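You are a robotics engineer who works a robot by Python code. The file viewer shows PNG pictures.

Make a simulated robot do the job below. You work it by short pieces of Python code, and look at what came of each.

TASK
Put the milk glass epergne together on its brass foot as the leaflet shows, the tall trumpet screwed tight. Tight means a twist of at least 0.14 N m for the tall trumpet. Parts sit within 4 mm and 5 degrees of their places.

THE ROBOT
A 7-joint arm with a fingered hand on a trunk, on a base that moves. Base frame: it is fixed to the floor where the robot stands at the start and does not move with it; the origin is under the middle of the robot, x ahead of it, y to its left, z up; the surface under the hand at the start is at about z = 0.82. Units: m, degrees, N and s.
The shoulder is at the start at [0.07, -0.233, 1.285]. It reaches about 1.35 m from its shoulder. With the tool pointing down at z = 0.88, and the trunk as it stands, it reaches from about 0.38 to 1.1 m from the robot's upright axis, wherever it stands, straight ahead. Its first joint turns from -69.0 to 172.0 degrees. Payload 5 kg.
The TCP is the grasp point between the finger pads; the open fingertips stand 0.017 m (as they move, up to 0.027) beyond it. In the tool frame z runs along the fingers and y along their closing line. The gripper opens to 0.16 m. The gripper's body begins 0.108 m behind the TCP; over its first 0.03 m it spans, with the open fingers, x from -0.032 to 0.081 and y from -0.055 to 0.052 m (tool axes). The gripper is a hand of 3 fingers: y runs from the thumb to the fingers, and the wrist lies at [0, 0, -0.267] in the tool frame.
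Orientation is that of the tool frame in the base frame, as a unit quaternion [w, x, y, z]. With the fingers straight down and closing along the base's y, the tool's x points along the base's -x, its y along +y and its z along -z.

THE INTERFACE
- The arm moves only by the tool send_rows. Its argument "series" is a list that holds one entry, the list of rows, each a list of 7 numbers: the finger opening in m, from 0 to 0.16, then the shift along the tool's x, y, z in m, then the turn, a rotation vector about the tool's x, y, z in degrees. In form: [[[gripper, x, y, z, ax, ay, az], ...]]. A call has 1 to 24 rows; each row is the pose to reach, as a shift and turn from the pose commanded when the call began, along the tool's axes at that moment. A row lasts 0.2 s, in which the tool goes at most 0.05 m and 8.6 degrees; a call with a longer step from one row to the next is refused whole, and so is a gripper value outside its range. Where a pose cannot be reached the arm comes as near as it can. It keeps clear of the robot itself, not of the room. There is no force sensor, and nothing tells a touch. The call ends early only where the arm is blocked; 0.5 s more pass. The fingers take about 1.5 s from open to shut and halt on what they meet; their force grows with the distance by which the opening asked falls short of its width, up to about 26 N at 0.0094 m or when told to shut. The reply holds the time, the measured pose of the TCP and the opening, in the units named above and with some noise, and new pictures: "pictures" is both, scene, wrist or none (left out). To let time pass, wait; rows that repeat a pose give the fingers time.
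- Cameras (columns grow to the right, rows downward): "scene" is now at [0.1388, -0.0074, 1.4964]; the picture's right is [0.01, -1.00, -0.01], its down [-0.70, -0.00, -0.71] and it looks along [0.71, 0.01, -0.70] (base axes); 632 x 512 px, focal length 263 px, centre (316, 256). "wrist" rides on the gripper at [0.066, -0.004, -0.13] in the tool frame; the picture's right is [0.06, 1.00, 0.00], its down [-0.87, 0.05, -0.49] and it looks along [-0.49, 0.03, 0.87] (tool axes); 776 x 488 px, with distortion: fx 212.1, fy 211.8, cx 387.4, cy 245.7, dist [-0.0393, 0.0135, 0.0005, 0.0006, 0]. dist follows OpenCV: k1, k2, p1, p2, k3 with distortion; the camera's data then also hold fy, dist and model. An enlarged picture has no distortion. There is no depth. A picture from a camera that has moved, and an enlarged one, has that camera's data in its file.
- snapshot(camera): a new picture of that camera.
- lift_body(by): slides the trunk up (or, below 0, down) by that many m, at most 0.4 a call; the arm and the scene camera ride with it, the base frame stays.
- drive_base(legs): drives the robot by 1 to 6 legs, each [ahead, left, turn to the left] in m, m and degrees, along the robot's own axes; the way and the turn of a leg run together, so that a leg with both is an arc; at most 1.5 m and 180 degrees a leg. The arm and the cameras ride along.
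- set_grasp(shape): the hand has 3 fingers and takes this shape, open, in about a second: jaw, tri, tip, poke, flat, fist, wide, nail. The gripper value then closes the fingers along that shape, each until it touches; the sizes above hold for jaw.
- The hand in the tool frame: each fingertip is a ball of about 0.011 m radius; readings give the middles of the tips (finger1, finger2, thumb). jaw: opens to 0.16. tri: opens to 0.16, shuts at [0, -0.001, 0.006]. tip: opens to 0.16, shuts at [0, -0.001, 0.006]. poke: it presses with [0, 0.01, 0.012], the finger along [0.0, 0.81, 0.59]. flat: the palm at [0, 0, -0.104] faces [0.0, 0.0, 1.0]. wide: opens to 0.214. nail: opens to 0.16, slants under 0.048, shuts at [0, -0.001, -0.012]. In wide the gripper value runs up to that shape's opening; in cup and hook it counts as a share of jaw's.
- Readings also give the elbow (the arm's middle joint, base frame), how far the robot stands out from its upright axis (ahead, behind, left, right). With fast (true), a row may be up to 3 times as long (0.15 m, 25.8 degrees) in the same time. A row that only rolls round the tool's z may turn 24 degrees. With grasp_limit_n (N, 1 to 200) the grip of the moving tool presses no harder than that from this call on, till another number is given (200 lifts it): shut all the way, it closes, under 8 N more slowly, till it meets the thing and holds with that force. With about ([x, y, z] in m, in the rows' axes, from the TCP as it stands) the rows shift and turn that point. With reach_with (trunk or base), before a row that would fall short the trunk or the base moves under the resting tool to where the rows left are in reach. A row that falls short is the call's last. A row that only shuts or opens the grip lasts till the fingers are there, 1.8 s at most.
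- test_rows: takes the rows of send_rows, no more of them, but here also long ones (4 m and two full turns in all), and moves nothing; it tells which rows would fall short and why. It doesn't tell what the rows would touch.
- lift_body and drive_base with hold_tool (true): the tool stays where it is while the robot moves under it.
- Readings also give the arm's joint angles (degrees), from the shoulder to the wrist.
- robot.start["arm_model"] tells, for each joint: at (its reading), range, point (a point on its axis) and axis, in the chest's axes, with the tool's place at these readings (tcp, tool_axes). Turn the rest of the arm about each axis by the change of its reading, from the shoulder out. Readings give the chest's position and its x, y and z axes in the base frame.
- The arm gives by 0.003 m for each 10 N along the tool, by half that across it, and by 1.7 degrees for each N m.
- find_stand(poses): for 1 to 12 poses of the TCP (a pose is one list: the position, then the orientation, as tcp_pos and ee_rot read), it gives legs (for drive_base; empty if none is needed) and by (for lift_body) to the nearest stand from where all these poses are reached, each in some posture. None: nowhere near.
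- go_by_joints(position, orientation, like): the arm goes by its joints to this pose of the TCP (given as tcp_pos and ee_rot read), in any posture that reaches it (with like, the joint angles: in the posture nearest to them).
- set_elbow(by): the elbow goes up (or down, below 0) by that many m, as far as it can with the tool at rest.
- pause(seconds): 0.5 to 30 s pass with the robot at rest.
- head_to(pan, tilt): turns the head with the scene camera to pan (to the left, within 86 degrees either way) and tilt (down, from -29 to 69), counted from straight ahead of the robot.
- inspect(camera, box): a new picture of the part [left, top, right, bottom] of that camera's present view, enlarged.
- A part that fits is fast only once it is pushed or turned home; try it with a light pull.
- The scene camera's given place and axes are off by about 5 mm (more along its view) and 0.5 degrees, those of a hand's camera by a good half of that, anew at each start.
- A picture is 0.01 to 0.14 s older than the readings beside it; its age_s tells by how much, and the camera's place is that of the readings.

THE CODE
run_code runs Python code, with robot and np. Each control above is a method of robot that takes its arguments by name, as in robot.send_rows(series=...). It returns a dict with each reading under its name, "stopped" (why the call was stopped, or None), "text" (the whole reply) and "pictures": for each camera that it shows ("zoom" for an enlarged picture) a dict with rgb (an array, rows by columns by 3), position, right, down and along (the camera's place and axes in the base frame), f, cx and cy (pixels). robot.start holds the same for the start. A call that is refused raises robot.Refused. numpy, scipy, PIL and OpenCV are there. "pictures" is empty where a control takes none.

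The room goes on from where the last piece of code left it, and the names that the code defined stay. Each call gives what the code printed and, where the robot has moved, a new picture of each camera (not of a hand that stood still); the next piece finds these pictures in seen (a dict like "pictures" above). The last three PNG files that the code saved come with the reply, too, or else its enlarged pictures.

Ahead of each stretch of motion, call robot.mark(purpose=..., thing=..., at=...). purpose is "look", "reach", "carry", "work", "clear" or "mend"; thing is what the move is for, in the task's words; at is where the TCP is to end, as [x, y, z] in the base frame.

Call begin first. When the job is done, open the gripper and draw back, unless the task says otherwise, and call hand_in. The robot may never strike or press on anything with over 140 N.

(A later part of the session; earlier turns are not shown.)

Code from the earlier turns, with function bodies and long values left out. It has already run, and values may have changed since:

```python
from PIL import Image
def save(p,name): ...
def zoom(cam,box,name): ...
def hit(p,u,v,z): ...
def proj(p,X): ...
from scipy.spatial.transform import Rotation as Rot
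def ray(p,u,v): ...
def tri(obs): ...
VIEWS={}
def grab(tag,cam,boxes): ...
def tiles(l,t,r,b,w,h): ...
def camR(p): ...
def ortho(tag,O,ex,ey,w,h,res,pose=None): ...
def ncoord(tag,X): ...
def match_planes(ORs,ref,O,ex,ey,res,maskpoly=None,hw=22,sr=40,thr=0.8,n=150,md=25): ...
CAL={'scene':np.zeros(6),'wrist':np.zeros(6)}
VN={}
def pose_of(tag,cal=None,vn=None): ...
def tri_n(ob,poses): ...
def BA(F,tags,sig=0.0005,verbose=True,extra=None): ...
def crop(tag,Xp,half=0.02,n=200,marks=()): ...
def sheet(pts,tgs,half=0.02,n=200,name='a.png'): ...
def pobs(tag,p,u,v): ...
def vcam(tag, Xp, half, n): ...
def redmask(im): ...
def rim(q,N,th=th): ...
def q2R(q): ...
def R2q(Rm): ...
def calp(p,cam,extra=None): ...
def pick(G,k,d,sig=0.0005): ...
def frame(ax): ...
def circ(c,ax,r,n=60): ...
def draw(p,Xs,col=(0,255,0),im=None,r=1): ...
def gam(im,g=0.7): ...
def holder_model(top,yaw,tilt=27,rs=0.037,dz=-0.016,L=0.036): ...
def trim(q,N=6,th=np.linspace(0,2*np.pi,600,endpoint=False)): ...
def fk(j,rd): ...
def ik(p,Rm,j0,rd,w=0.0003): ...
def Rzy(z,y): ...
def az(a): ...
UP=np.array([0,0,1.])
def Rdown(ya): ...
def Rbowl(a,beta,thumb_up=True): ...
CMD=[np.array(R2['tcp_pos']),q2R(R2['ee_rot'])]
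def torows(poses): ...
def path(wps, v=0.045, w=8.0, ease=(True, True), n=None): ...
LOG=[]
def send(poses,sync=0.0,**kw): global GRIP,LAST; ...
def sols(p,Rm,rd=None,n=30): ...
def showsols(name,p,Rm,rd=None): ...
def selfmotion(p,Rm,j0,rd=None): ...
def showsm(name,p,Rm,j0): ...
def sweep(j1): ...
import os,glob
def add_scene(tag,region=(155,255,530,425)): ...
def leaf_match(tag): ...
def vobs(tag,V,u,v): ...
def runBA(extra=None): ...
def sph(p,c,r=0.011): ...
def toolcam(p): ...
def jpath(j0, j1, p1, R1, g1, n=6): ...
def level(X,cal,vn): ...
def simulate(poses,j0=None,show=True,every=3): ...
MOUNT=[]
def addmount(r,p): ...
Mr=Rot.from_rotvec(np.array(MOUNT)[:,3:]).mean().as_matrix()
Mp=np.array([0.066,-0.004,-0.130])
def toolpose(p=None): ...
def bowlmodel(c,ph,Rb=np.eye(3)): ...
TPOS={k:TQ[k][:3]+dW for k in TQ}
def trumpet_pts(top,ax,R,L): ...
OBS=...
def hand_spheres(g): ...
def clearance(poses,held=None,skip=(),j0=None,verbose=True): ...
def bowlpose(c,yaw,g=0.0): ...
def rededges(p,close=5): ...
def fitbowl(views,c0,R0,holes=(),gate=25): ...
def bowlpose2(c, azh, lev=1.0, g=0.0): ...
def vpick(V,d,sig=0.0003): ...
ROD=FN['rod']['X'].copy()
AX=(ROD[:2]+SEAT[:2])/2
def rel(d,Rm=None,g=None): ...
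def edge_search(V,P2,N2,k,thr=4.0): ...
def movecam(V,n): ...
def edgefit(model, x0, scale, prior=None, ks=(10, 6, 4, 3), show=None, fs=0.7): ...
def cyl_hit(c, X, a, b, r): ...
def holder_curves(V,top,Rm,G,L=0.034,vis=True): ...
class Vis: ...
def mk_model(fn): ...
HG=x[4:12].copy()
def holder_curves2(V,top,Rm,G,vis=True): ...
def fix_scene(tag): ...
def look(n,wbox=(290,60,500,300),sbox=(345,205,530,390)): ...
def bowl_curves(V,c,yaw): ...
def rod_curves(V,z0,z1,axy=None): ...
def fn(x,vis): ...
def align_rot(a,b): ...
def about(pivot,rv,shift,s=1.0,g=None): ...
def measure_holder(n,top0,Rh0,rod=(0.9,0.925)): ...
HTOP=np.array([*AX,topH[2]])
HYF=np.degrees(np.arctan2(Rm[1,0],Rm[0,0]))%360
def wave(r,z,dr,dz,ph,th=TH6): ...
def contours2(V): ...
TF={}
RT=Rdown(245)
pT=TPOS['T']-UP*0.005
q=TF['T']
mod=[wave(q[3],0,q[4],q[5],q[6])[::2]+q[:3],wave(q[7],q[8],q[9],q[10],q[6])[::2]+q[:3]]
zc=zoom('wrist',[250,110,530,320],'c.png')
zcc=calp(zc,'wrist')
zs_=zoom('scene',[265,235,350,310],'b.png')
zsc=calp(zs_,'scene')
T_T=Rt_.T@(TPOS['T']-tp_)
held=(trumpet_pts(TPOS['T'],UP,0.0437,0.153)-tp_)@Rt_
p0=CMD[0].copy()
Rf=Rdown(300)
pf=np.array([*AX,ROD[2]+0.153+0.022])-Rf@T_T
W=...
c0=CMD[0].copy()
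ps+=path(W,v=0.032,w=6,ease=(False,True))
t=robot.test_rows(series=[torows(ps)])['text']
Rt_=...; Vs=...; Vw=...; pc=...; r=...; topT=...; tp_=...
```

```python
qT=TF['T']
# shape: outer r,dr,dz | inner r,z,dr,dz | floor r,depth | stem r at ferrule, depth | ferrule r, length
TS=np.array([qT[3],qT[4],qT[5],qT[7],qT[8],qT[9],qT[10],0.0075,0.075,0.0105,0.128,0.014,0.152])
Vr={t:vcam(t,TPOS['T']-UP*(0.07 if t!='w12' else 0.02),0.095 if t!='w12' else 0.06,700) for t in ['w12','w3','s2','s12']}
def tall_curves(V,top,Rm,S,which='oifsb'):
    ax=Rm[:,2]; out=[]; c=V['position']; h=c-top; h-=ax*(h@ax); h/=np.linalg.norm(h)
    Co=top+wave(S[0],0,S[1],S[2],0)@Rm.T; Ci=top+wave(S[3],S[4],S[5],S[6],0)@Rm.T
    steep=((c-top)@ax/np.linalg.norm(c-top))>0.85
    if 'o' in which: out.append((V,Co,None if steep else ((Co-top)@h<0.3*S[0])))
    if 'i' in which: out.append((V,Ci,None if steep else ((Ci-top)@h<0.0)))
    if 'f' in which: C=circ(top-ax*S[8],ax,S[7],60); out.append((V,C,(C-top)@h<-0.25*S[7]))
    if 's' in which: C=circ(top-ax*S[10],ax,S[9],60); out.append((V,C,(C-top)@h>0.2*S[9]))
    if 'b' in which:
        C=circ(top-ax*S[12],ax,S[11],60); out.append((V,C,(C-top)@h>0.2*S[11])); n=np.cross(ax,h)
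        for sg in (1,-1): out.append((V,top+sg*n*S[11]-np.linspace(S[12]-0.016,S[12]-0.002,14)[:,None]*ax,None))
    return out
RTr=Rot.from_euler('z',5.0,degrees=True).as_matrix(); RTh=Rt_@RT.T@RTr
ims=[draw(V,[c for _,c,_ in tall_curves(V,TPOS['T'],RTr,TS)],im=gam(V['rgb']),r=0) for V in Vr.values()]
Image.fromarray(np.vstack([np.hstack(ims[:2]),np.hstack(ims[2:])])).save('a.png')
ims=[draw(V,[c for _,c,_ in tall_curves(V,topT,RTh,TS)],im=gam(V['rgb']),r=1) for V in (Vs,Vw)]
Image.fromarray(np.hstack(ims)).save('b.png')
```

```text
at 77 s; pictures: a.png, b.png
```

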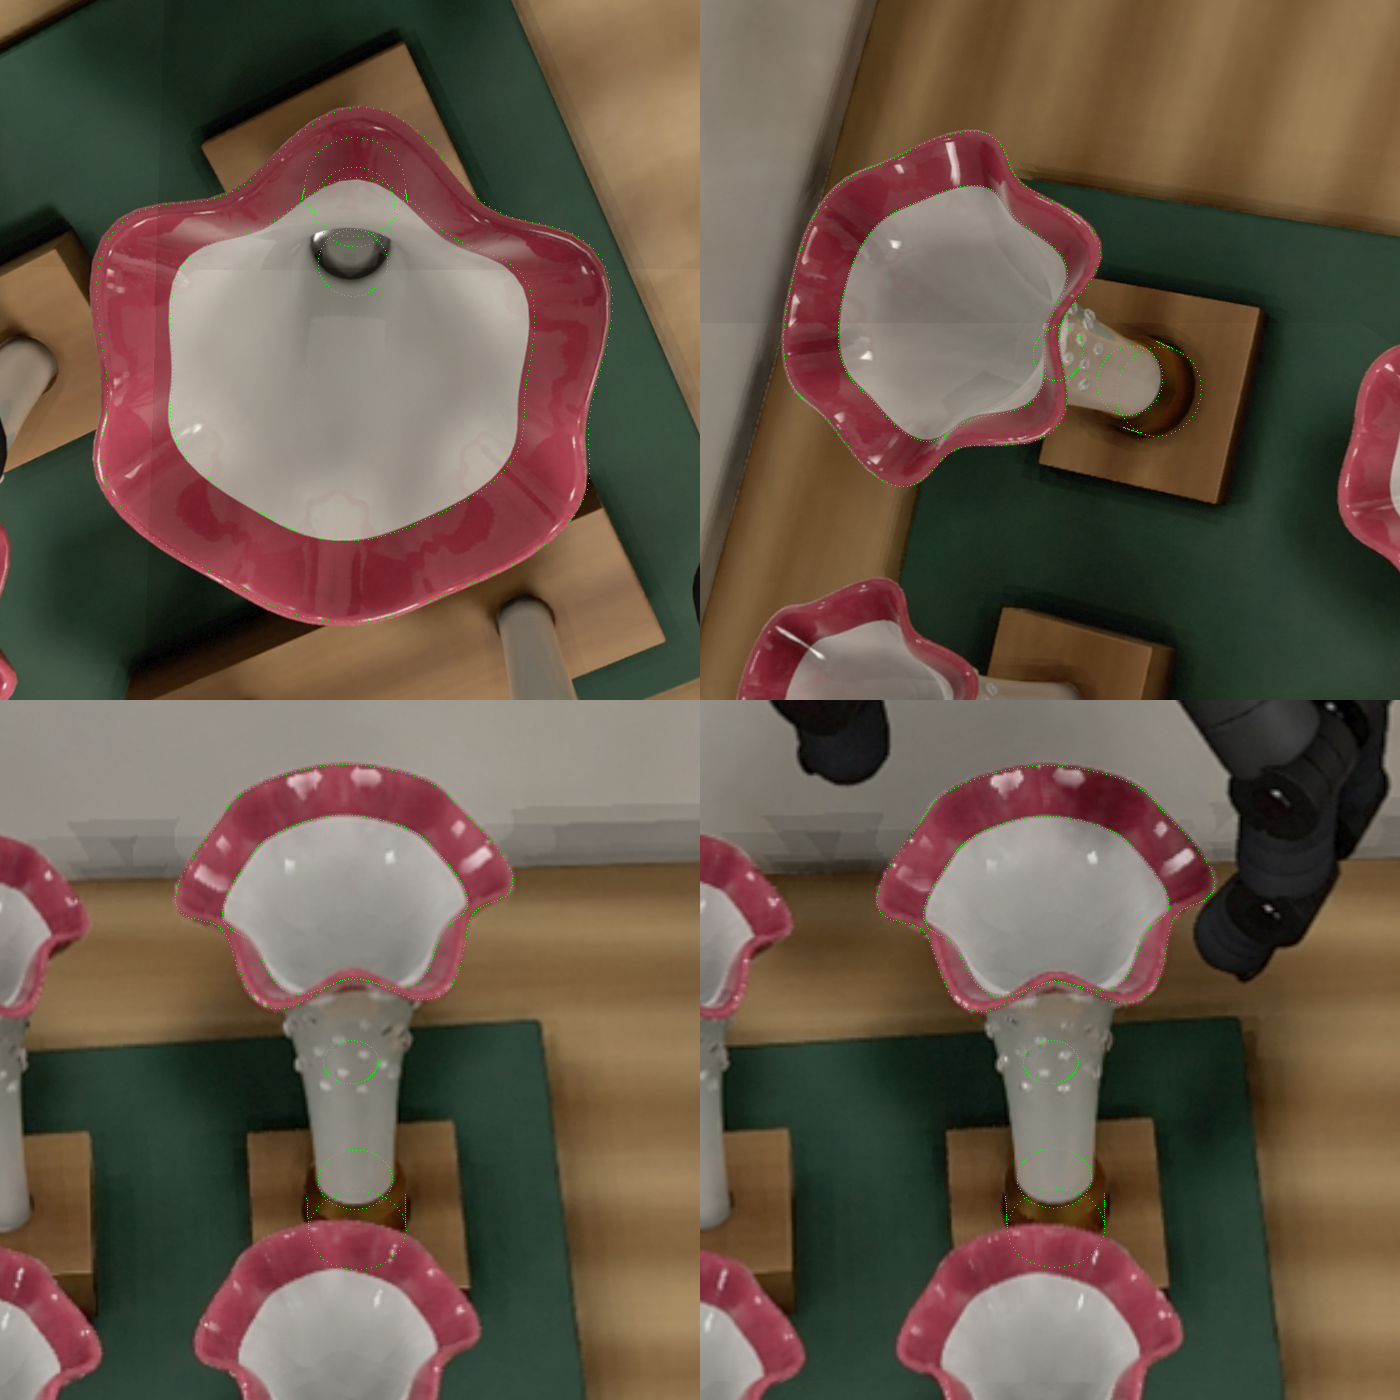

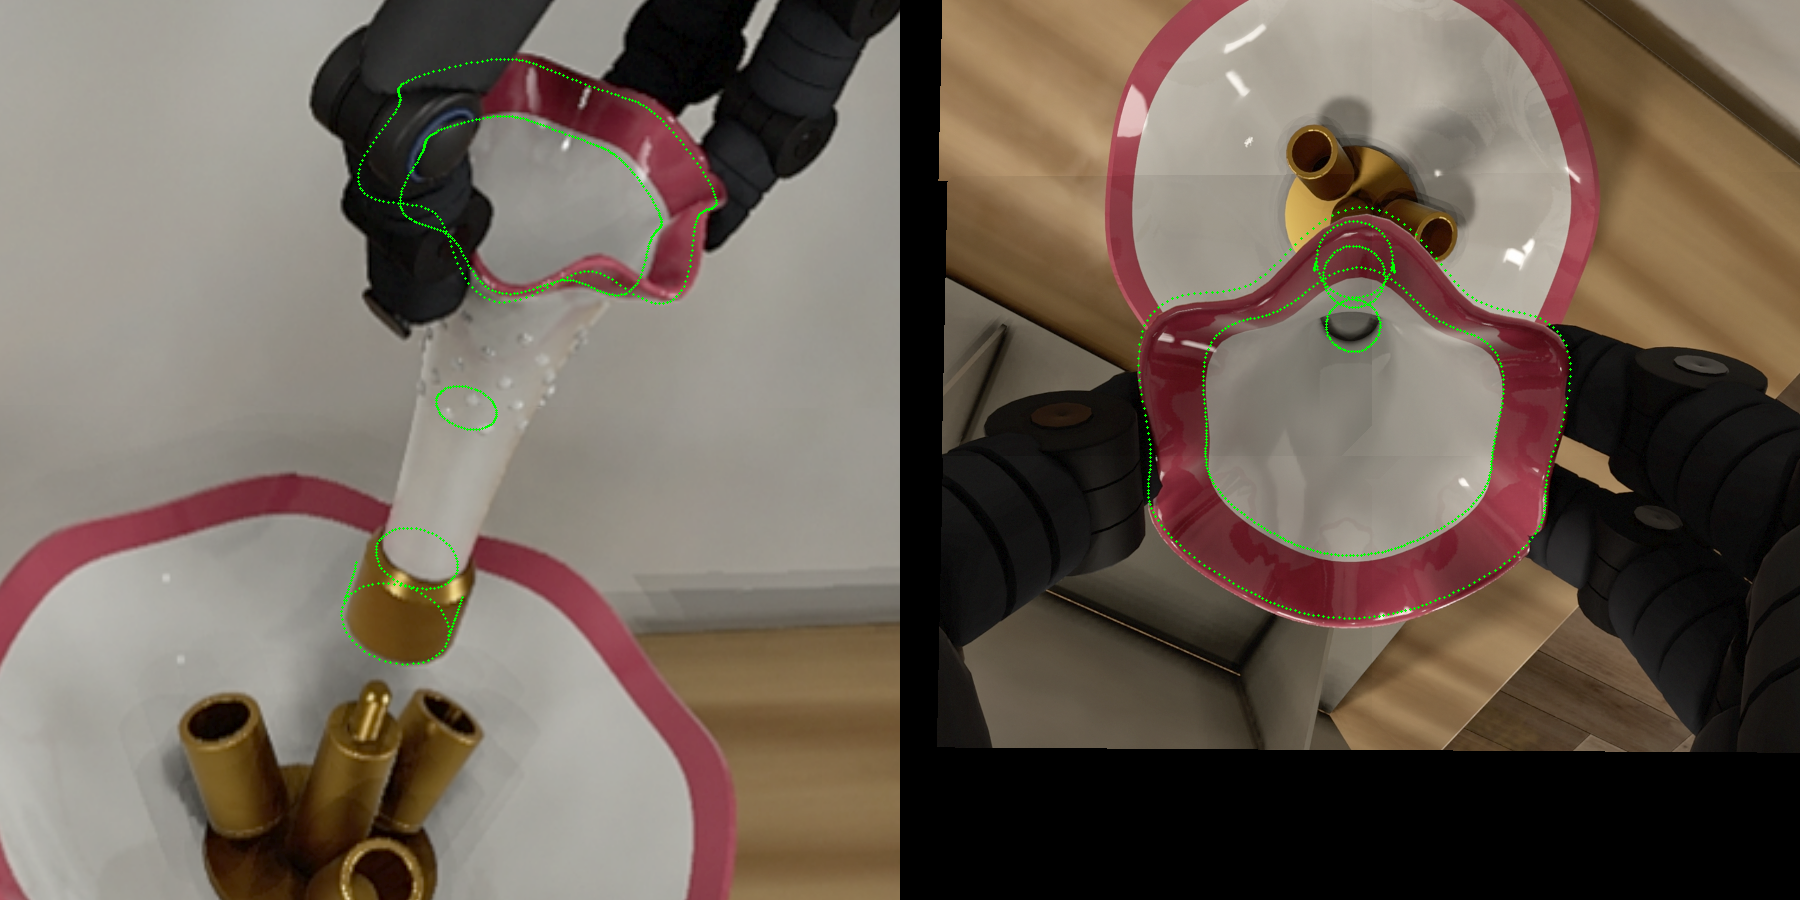

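```python
for V in list(Vr.values())+[Vs,Vw]: edge_search(V,np.zeros((2,2)),np.ones((2,2)),3); V['dark']=70
TS[8]=0.084
RHF=Rot.from_euler('z',HYF,degrees=True).as_matrix()
def Rv(v): return Rot.from_rotvec(v).as_matrix()
def fn(x,vis):
    S=x[12:25]; Ra=Rv(x[3:6])@RTr; Rb_=Rv(x[9:12])@RTh; W13=movecam(Vw,x[25:31]); W12=movecam(Vr['w12'],np.r_[x[31:34],0,0,0]); W3=movecam(Vr['w3'],np.r_[x[34:37],0,0,0])
    Rh_=Rot.from_euler('z',x[40],degrees=True).as_matrix(); cB=x[41:44]
    return (tall_curves(Vs,x[6:9],Rb_,S,'oisb')+tall_curves(W13,x[6:9],Rb_,S,'oif')+tall_curves(W12,x[:3],Ra,S,'oif')+tall_curves(W3,x[:3],Ra,S,'ois')
      +tall_curves(Vr['s2'],x[:3],Ra,S,'ois')+tall_curves(Vr['s12'],x[:3],Ra,S,'ois')
      +holder_curves2(Vs,x[37:40],Rh_,HG,vis)+holder_curves2(W13,x[37:40],Rh_,HG,vis)[2:6]+bowl_curves(Vs,cB,x[44])+bowl_curves(W13,cB,x[44]))
sc=[.001]*3+[.01]*3+[.001]*3+[.01]*3+[.001]*13+[.001]*3+[.002]*3+[.001]*6+[.001]*3+[1]+[.001]*3+[1]; m=mk_model(fn); m.scale=sc
x0=np.r_[TPOS['T'],0,0,0,topT+[-0.0005,-0.002,0.0005],0,0,0,TS,np.zeros(12),HTOP,HYF,0.9455,-0.3474,0.8921,79.2]
x,sd=edgefit(m,x0,sc,prior=lambda x:np.r_[x[3:5]/0.004,x[25:28]/0.0008,x[28:31]/0.0013,x[31:37]/0.0007,(x[37:39]-AX)/0.0004,(x[24]-0.152)/0.002],show='a.png',ks=(12,8,4,3))
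TS=x[12:25].copy(); RTc=Rv(x[9:12])@RTh; topT=x[6:9].copy(); botT=topT-RTc[:,2]*TS[12]
print('shape',TS,sd[12:25]*1000); print('rack',x[:3],np.degrees(x[3:6]))
print('held top',topT,'axis',RTc[:,2],'sd',sd[6:9]*1000,np.degrees(sd[9:12]),'bottom off',(botT[:2]-AX)*1000,'gap',botT[2]-ROD[2])
print('cams',x[25:28]*1000,np.degrees(x[28:31]),x[31:37]*1000,'holder',x[37:41],'bowl',x[41:45])
im=Image.open('a.png'); im.crop((0,0,1800,900)).save('b.png'); im.crop((1800,0,4600,700)).resize((2000,500)).save('a.png')
```

```text
shape [ 0.0405 -0.0036  0.004   0.0298 -0.0089 -0.0019  0.0023  0.0093  0.0949  0.0111  0.1251  0.0142  0.1523] [0.0484 0.0234 0.0515 0.036  0.0476 0.0175 0.0418 0.2523 1.0109 0.1352 0.2467 0.0718 0.2294]
rack [0.9234 0.0272 0.9811] [ 0.0508 -0.0112 -0.026 ]
held top [ 0.9475 -0.3485  1.1403] axis [ 0.0139 -0.0044  0.9999] sd [0.3158 0.1804 0.2613] [0.0545 0.0909 0.1098] bottom off [-0.3235  0.1063] gap 0.02575213158423384
cams [ 0.9422  0.5409 -1.4313] [0.0881 0.1084 0.0315] [ 0.6119 -0.5614  0.1704 -0.0149  0.0362  0.2477] holder [  0.946   -0.348    0.946  300.4992] bowl [ 0.946  -0.3473  0.8908 79.4651]
at 77 s; pictures: b.png, a.png
```

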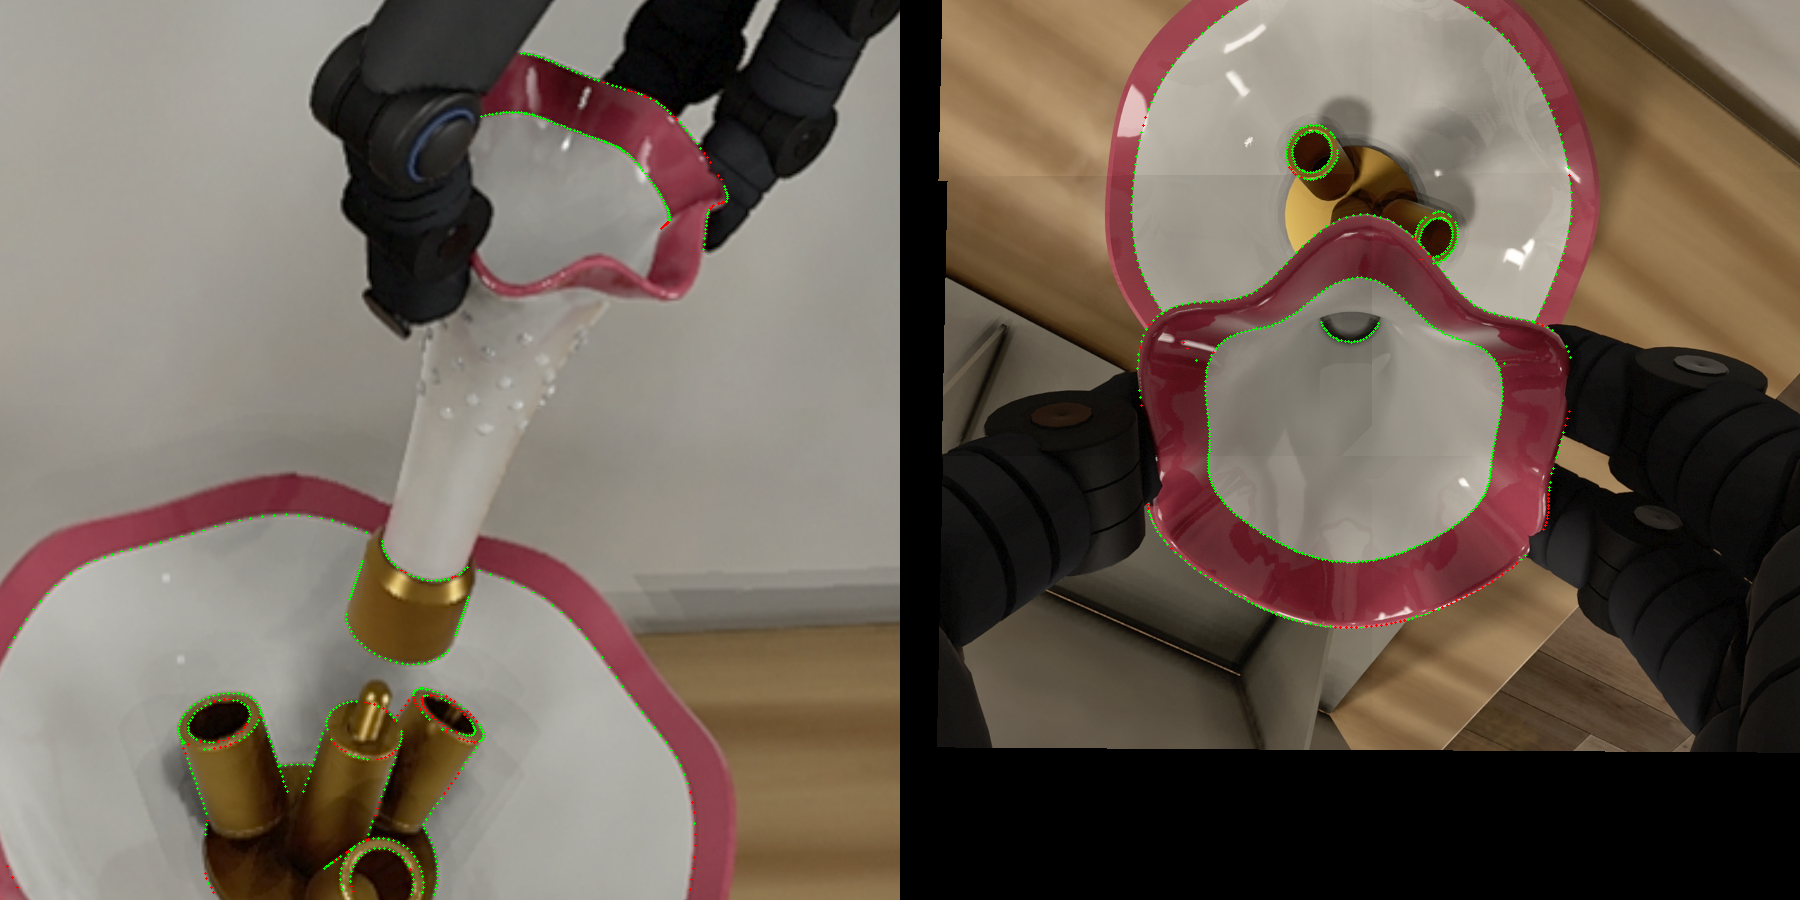

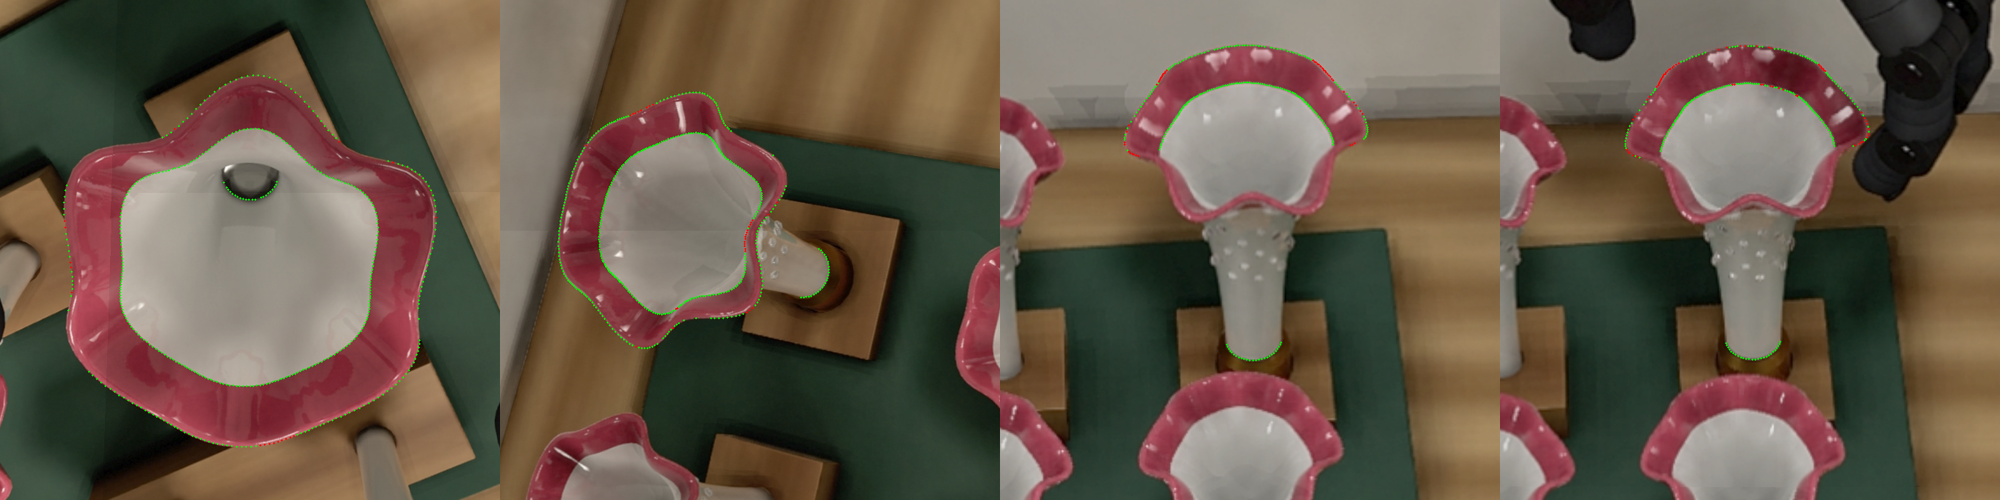

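```python
HOLD=x[37:41].copy(); BP=np.r_[x[41],x[42],x[44],x[43]]
def measure_tall(n,top0,R0,show='a.png',ks=(12,7,4,3),freeyaw=True):
    global HOLD,BP
    look(n,wbox=(270,80,510,320),sbox=(345,180,530,390))
    Vs=vcam(f's{n}',top0-UP*0.1,0.125,1000); Vw=vcam(f'w{n}',top0,0.09,900)
    for V in (Vs,Vw): edge_search(V,np.zeros((2,2)),np.ones((2,2)),3); V['dark']=70
    def fn(x,vis):
        Rb_=Rv(x[3:6])@R0; W_=movecam(Vw,x[6:12]); Rh_=Rot.from_euler('z',x[15],degrees=True).as_matrix(); cB=np.array([x[16],x[17],x[19]])
        return (tall_curves(Vs,x[:3],Rb_,TS,'oisb')+tall_curves(W_,x[:3],Rb_,TS,'oif')+holder_curves2(Vs,x[12:15],Rh_,HG,vis)[1:]+holder_curves2(W_,x[12:15],Rh_,HG,vis)[2:8]+bowl_curves(Vs,cB,x[18])+bowl_curves(W_,cB,x[18]))
    sc=[.001]*3+[.01]*3+[.001]*3+[.002]*3+[.001]*3+[1]+[.001,.001,1,.001]; m=mk_model(fn); m.scale=sc
    x,sd=edgefit(m,np.r_[top0,np.zeros(9),HOLD,BP],sc,prior=lambda x:np.r_[x[6:9]/0.0008,x[9:12]/0.0013,(x[14]-0.9462)/0.0003,(x[19]-0.891)/0.0004],show=show,ks=ks)
    Rm=Rv(x[3:6])@R0; top=x[:3].copy(); bot=top-Rm[:,2]*TS[12]; HOLD=x[12:16].copy(); BP=x[16:20].copy()
    W_=movecam(Vw,x[6:12]); VN[f'w{n}']=np.zeros(6)
    Rc0=camR(VIEWS[f'w{n}'][0]); Rvv=np.c_[Vw['right'],Vw['down'],Vw['along']]
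    dR=Rvv@Rv(x[9:12])@Rvv.T; Rtool=dR@Rc0@Mr.T; cam=W_['position']-dR@Rc0@CAL['wrist'][:3]; ptool=cam-Rtool@Mp
    print('top',top,'axis',Rm[:,2],'yaw',round(np.degrees(np.arctan2(Rm[1,0],Rm[0,0])),2),'bottom off',((bot[:2]-HOLD[:2])*1000).round(2),'gap to tip',round((bot[2]-ROD[2])*1000,2),'to holder',round((bot[2]-HOLD[2])*1000,2))
    print('  top in tool',Rtool.T@(top-ptool),'axis in tool',Rtool.T@Rm[:,2],'tool-CMD',((ptool-CMD[0])*1000).round(1),np.degrees(Rot.from_matrix(Rtool@CMD[1].T).as_rotvec()).round(2),'holder',HOLD,'bowl',BP)
    return top,bot,Rm,ptool,Rtool
ms=[]
for t,rd in (('w5',None),('w7',None),('w8',None),('w9',None),('w10',None),('w11',None),('w12',None),('w13',None)):
    p=VIEWS[t][0]; c=[l[2] for l in LOG if np.linalg.norm(np.array(l[2]['tcp_pos'])+q2R(l[2]['ee_rot'])@Mp-p['position'])<0.004]
    if c: addmount(c[0],p)
print(np.array(MOUNT).mean(0),np.array(MOUNT).std(0),len(MOUNT))
Mp=np.clip(np.array(MOUNT)[:,:3].mean(0),Mp-0.0005,Mp+0.0005); Mr=Rot.from_rotvec(np.array(MOUNT)[:,3:]).mean().as_matrix()
rv=align_rot(RTc[:,2],UP); sh=np.array([*(HOLD[:2]*0.5+AX*0.5-botT[:2]),-0.022])
r=send([about(botT,rv,sh,s) for s in (0.2,0.55,0.85,1.0)])
topT,botT,RTc,ptool,Rtool=measure_tall(14,botT+sh+UP*TS[12],Rv(rv)@RTc)
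```

```text
[ 0.0656 -0.0043 -0.1298 -0.4119 -0.3865  1.4717] [0.0017 0.0008 0.0009 0.0019 0.0015 0.0015] 12
t 78.3 tcp [0.946, -0.3474, 1.11] dev mm [2.7 2.  0.9] deg [0.1  0.04 0.38] w 0.0601 j [107.8, 40.9, -126.6, 93.3, -64.3, 10.9, -159.5] stopped None
s14 90 [ 0.06  0.07 -0.04] [0.005 0.006 0.001]
top [ 0.9457 -0.3474  1.1194] axis [-0.0019 -0.0049  1.    ] yaw 60.41 bottom off [-0.2   1.47] gap to tip 4.9 to holder 21.39
  top in tool [ 0.001  -0.001  -0.0071] axis in tool [ 0.0063  0.0144 -0.9999] tool-CMD [2.2 0.6 3.3] [ 0.   -0.04  0.34] holder [  0.9462  -0.3481   0.9458 300.5589] bowl [ 0.9461 -0.3475 79.7798  0.8909]
at 78 s; pictures: scene, wrist, a.png
```

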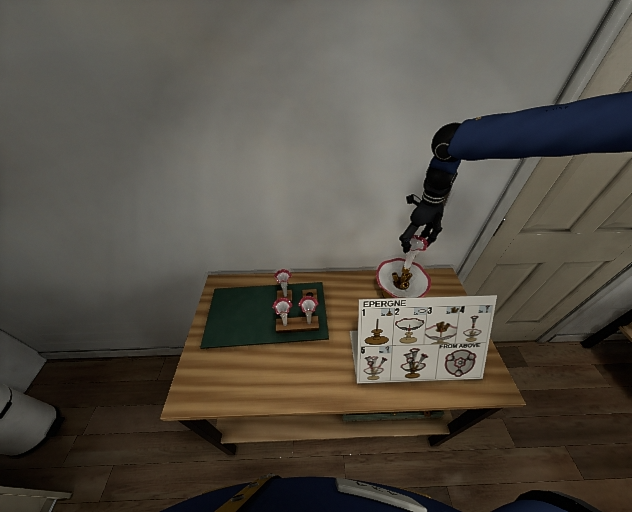

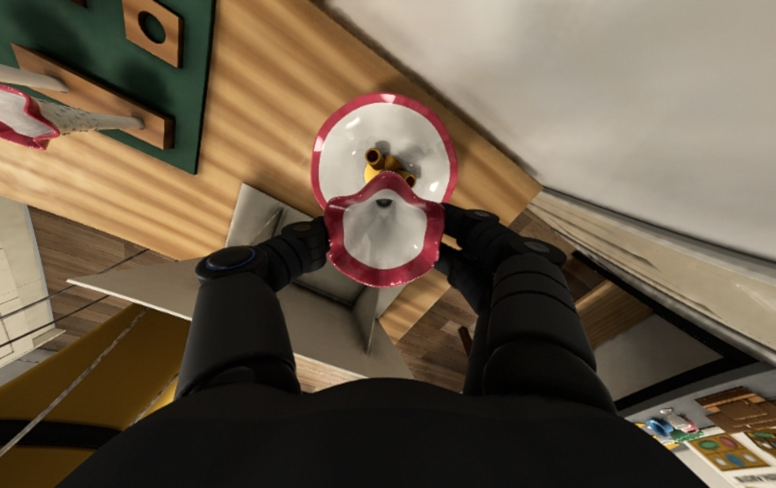

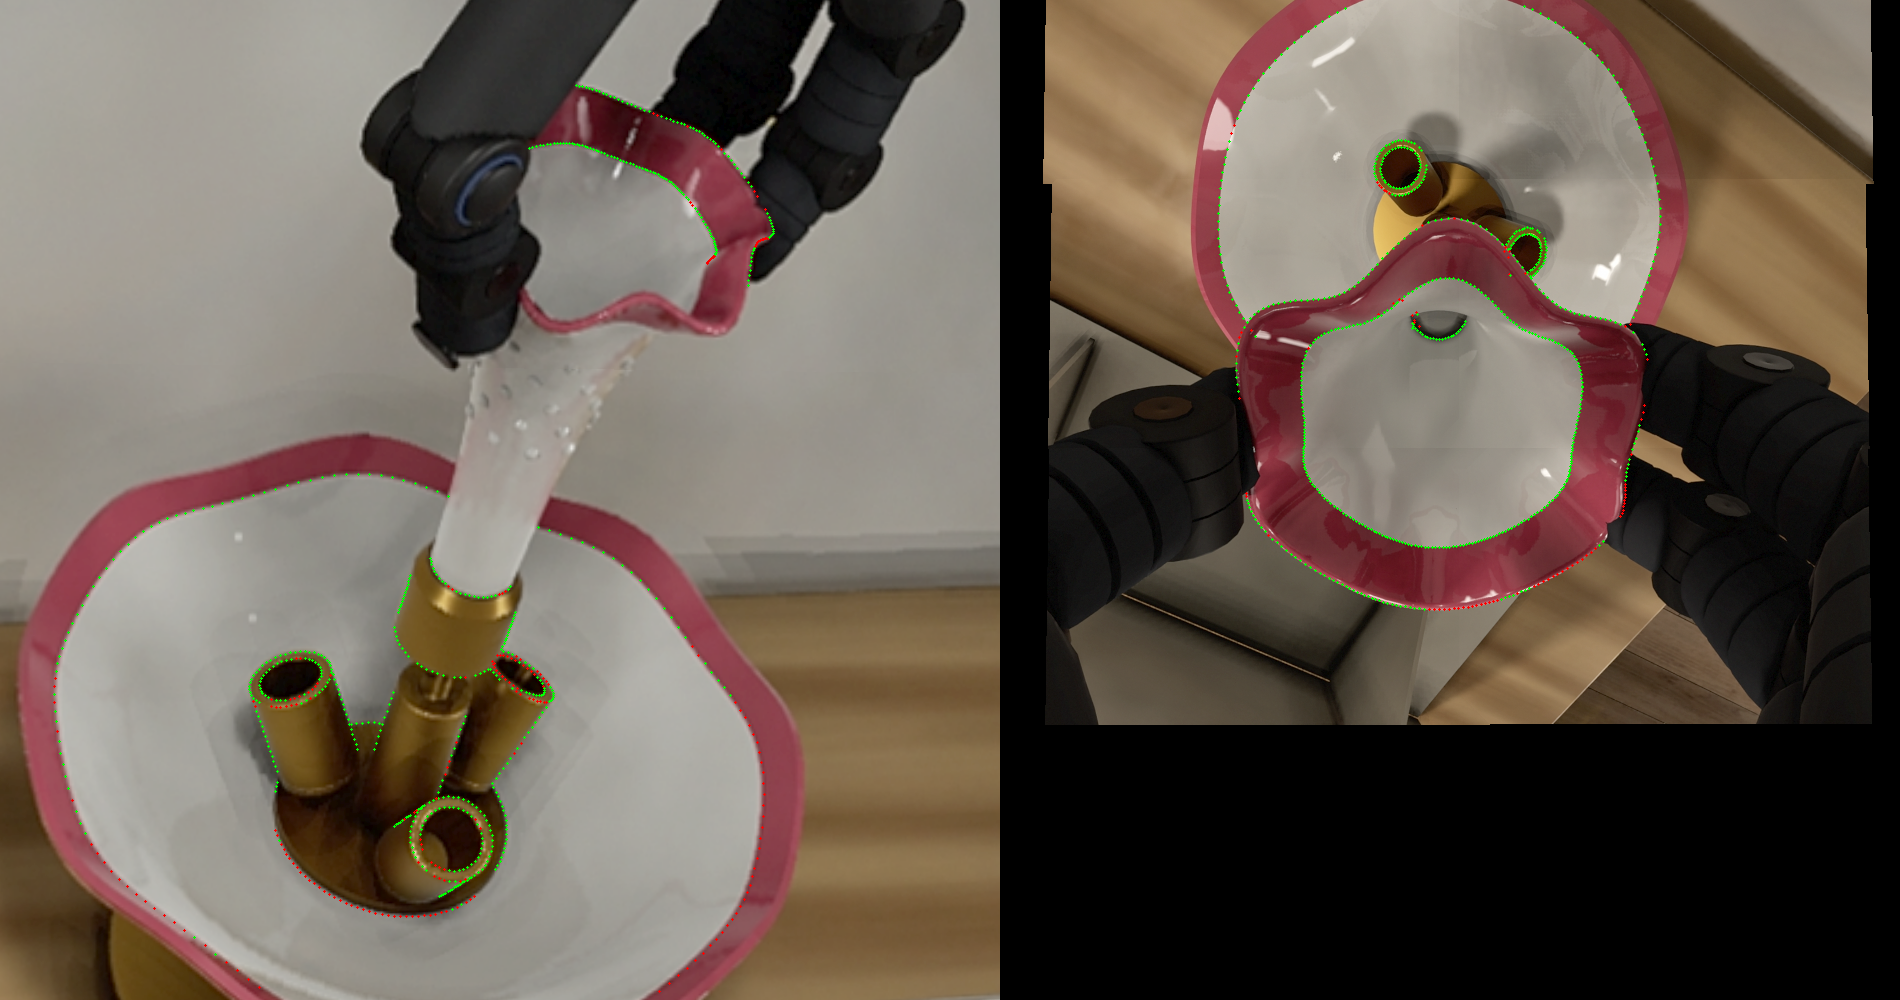

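```python
ps=[rel([0,-0.0011,-s]) for s in (0.001,0.003,0.005,0.007,0.009,0.011)]
r=send(ps); print(r['fingertips'])
topT,botT,RTc,ptool,Rtool=measure_tall(15,topT+[0,-0.001,-0.010],RTc)
```

```text
t 79.8 tcp [0.9458, -0.3504, 1.0997] dev mm [2.5 0.1 1.6] deg [0.1  0.04 0.27] w 0.0599 j [107.0, 40.9, -126.7, 93.0, -63.7, 10.4, -159.7] stopped None
[[0.0154, 0.0401, 0.0055], [-0.015, 0.0398, 0.0067], [0.0003, -0.0421, 0.0046]]
s15 90 [ 0.01  0.06 -0.05] [0.003 0.001 0.001]
top [ 0.9454 -0.349   1.1075] axis [-0.0001 -0.0035  1.    ] yaw 60.39 bottom off [-0.82 -0.39] gap to tip -7.04 to holder 9.44
  top in tool [ 0.001  -0.001  -0.0071] axis in tool [ 0.0067  0.0134 -0.9999] tool-CMD [1.8 0.1 2.3] [-0.02  0.07  0.3 ] holder [  0.9462  -0.3481   0.9458 300.55  ] bowl [ 0.9461 -0.3475 79.7338  0.8909]
at 80 s; pictures: scene, wrist, a.png
```

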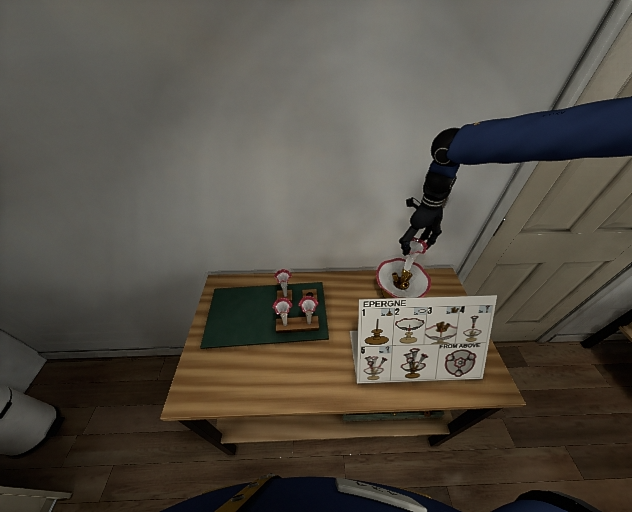

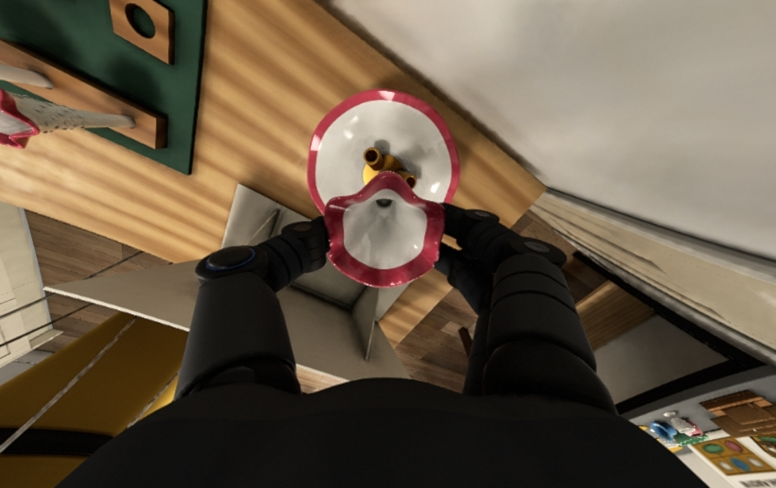

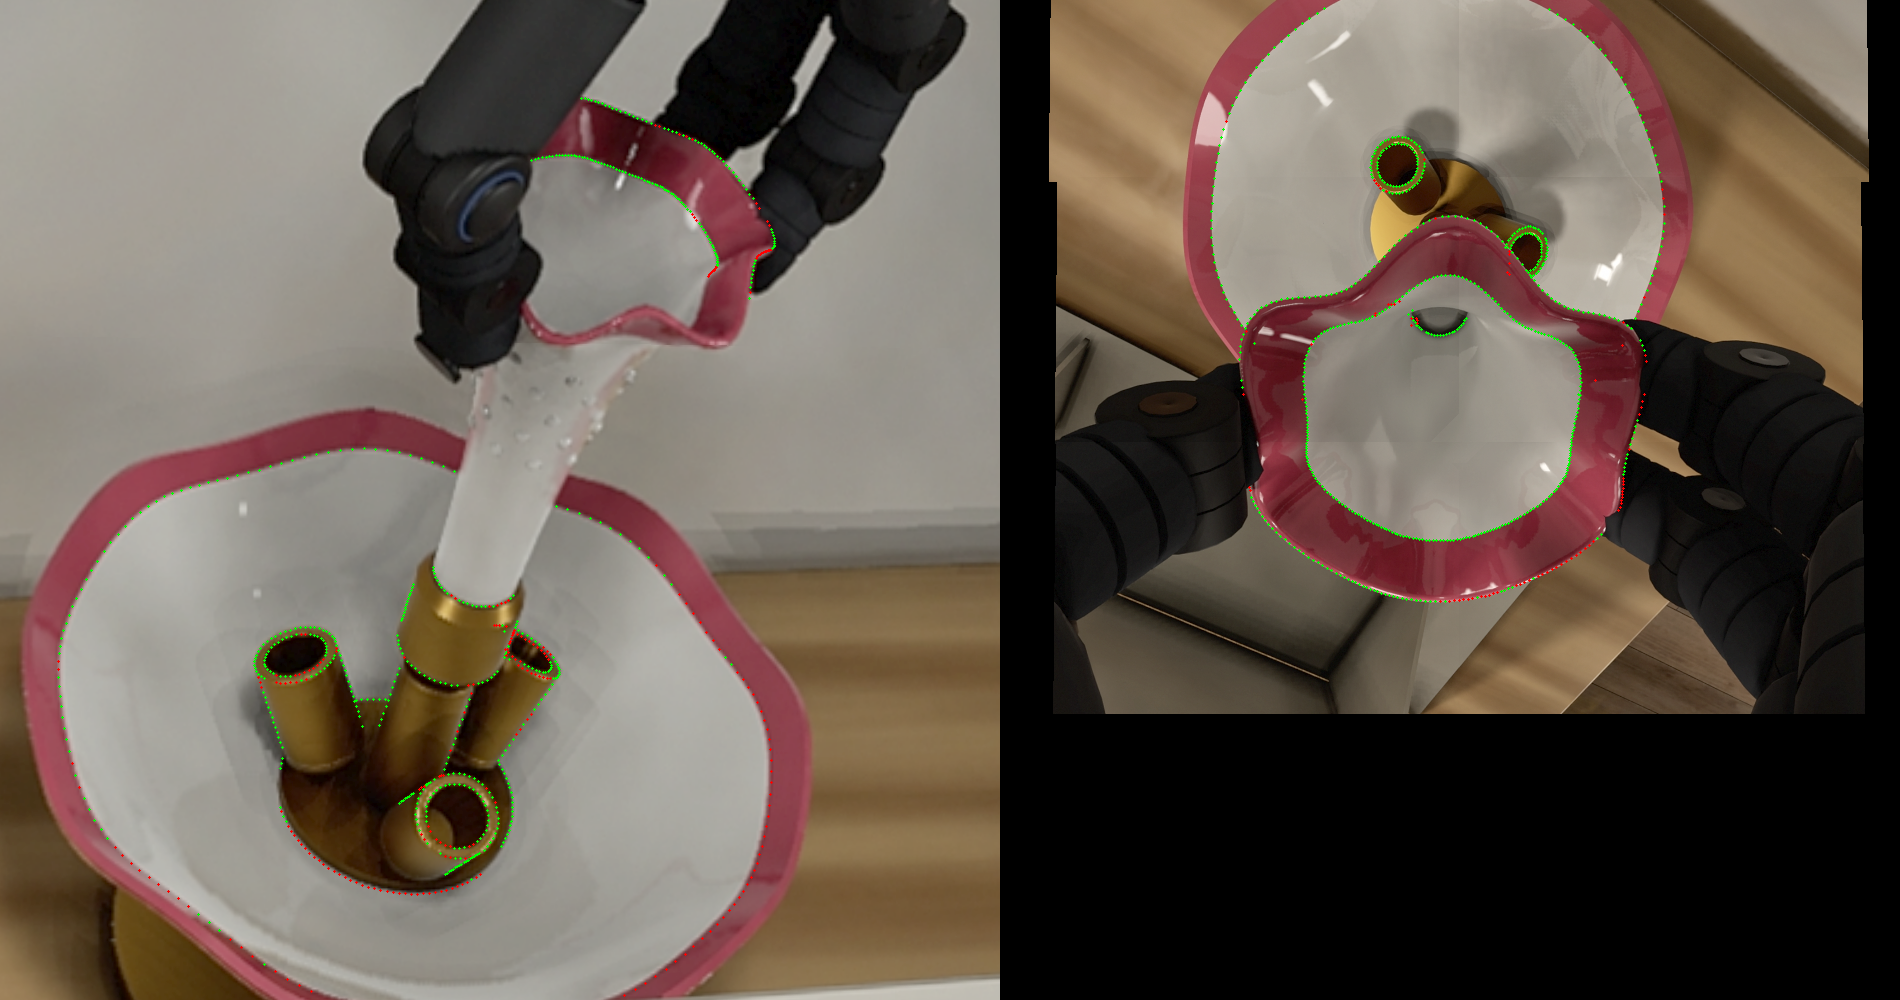

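```python
robot.mark(purpose='work',thing='tall trumpet',at=[0.946,-0.348,1.092])
ps=[rel([0.0003,0.0003,-s]) for s in (0.0015,0.003,0.0045,0.006)]
r=send(ps); print(r['fingertips'])
topT,botT,RTc,ptool,Rtool=measure_tall(16,topT+[0,0,-0.004],RTc,show='x.png'); os.remove('x.png')
```

```text
t 80.9 tcp [0.9451, -0.3491, 1.0951] dev mm [1.5 1.1 3. ] deg [0.1  0.04 0.27] w 0.0594 j [106.6, 40.8, -126.7, 92.9, -63.5, 10.1, -159.6] stopped None
[[0.0154, 0.0401, 0.0055], [-0.015, 0.0398, 0.0067], [0.0003, -0.0421, 0.0046]]
s16 90 [ 0.06  0.02 -0.02] [0.009 0.001 0.002]
top [ 0.9462 -0.3482  1.1035] axis [0.0003 0.0008 1.    ] yaw 60.5 bottom off [-0.19 -0.15] gap to tip -11.02 to holder 5.54
  top in tool [ 0.0012 -0.0007 -0.0077] axis in tool [ 0.0105  0.0096 -0.9999] tool-CMD [2.  0.8 3.7] [0.04 0.02 0.35] holder [  0.9463  -0.3481   0.9457 300.5408] bowl [ 0.9463 -0.3476 79.2977  0.8909]
at 81 s; pictures: scene, wrist, 386_zoom.png, 387_zoom.png, 388_zoom.png
```

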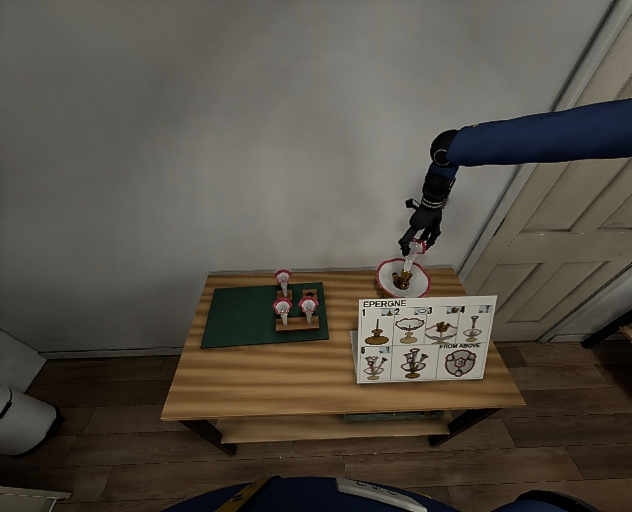

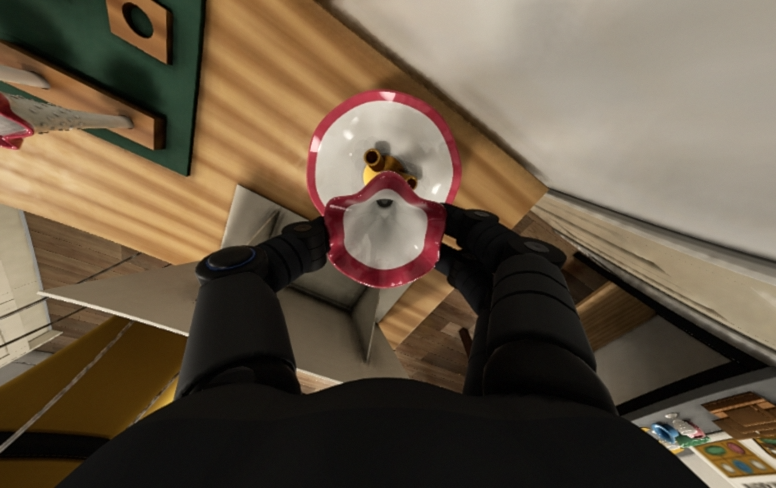

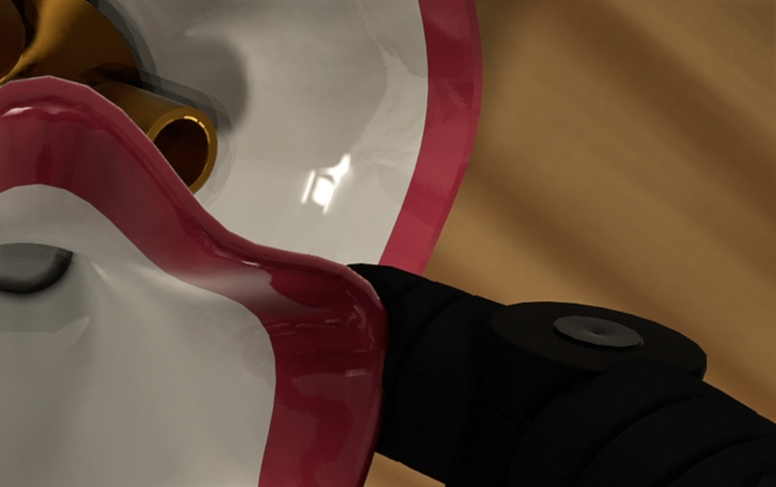

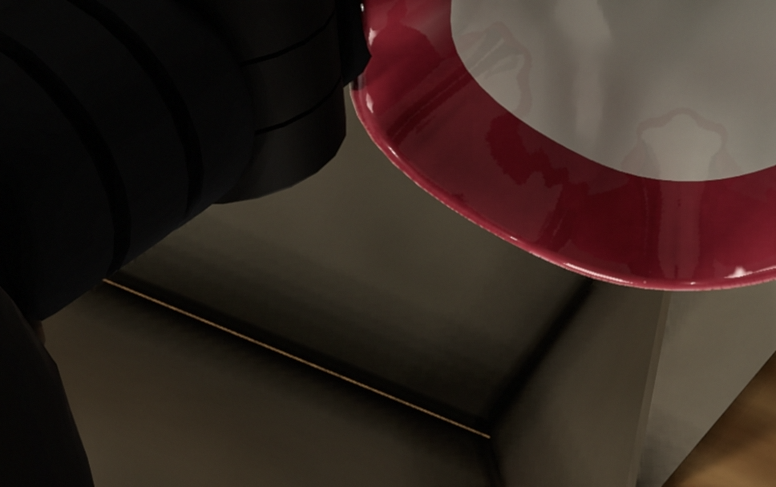

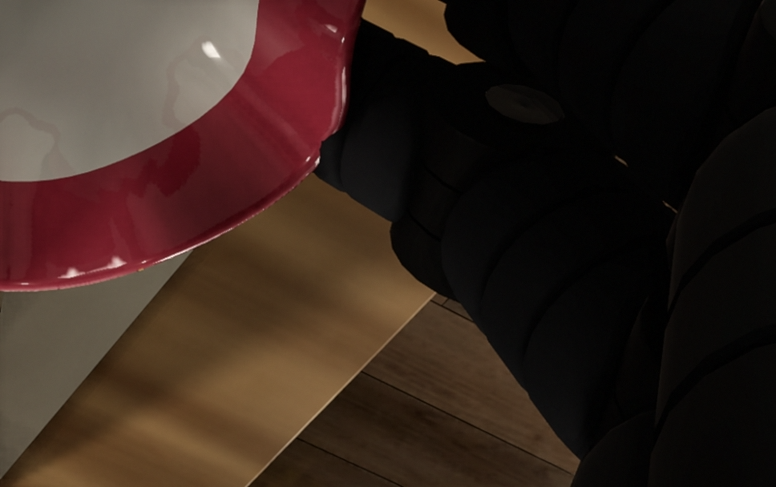

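```python
TT=np.array([0.0011,-0.0008,-0.0075])
def screw(angles,pitch=0.00125,g=None):
    piv=CMD[0]+CMD[1]@TT
    return [about(piv,[0,0,-np.radians(a)],[0,0,-pitch*a/360],g=g) for a in angles]
ang=np.cumsum([3,6]+[8.3]*20+[5]); print(ang[-1])
ps=screw(ang,0.002); print(robot.test_rows(series=[torows(ps)])['text'].split('\n')[0])
r=send(ps); print(r['fingertips'])
topT,botT,RTc,ptool,Rtool=measure_tall(17,topT+[0,0,-0.001],Rv([0,0,-np.radians(ang[-1])])@RTc)
```

```text
180.00000000000003
would fall short: row 23 (row 23: joint 3, 7 at its end (1 is at the shoulder); short by 0.001 m and 160.0 degrees; another posture of the arm reaches the last pose; with reach_with the robot looks for a place from which the rows are in reach)
t 85.8 tcp [0.9458, -0.347, 1.0927] dev mm [1.3 0.6 1.6] deg [-0.24  0.04  0.27] w 0.0572 j [100.4, 42.5, -116.6, 90.4, -71.0, 7.8, 17.2] stopped None
[[0.0151, 0.0377, 0.0045], [-0.0154, 0.0373, 0.0054], [0.0003, -0.04, 0.0041]]
s17 90 [ 0.03  0.05 -0.03] [0.004 0.003 0.001]
top [ 0.945  -0.3484  1.1031] axis [-0.0047  0.0017  1.    ] yaw -118.53 bottom off [-0.16 -0.25] gap to tip -11.41 to holder 4.91
  top in tool [ 0.0003 -0.0012 -0.0111] axis in tool [ 0.0166  0.0096 -0.9998] tool-CMD [-0.1  0.4  0.9] [-0.35  0.03  0.09] holder [  0.9458  -0.3484   0.946  300.4591] bowl [ 0.9465 -0.3476 79.7504  0.8907]
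at 86 s; pictures: scene, wrist, a.png
```

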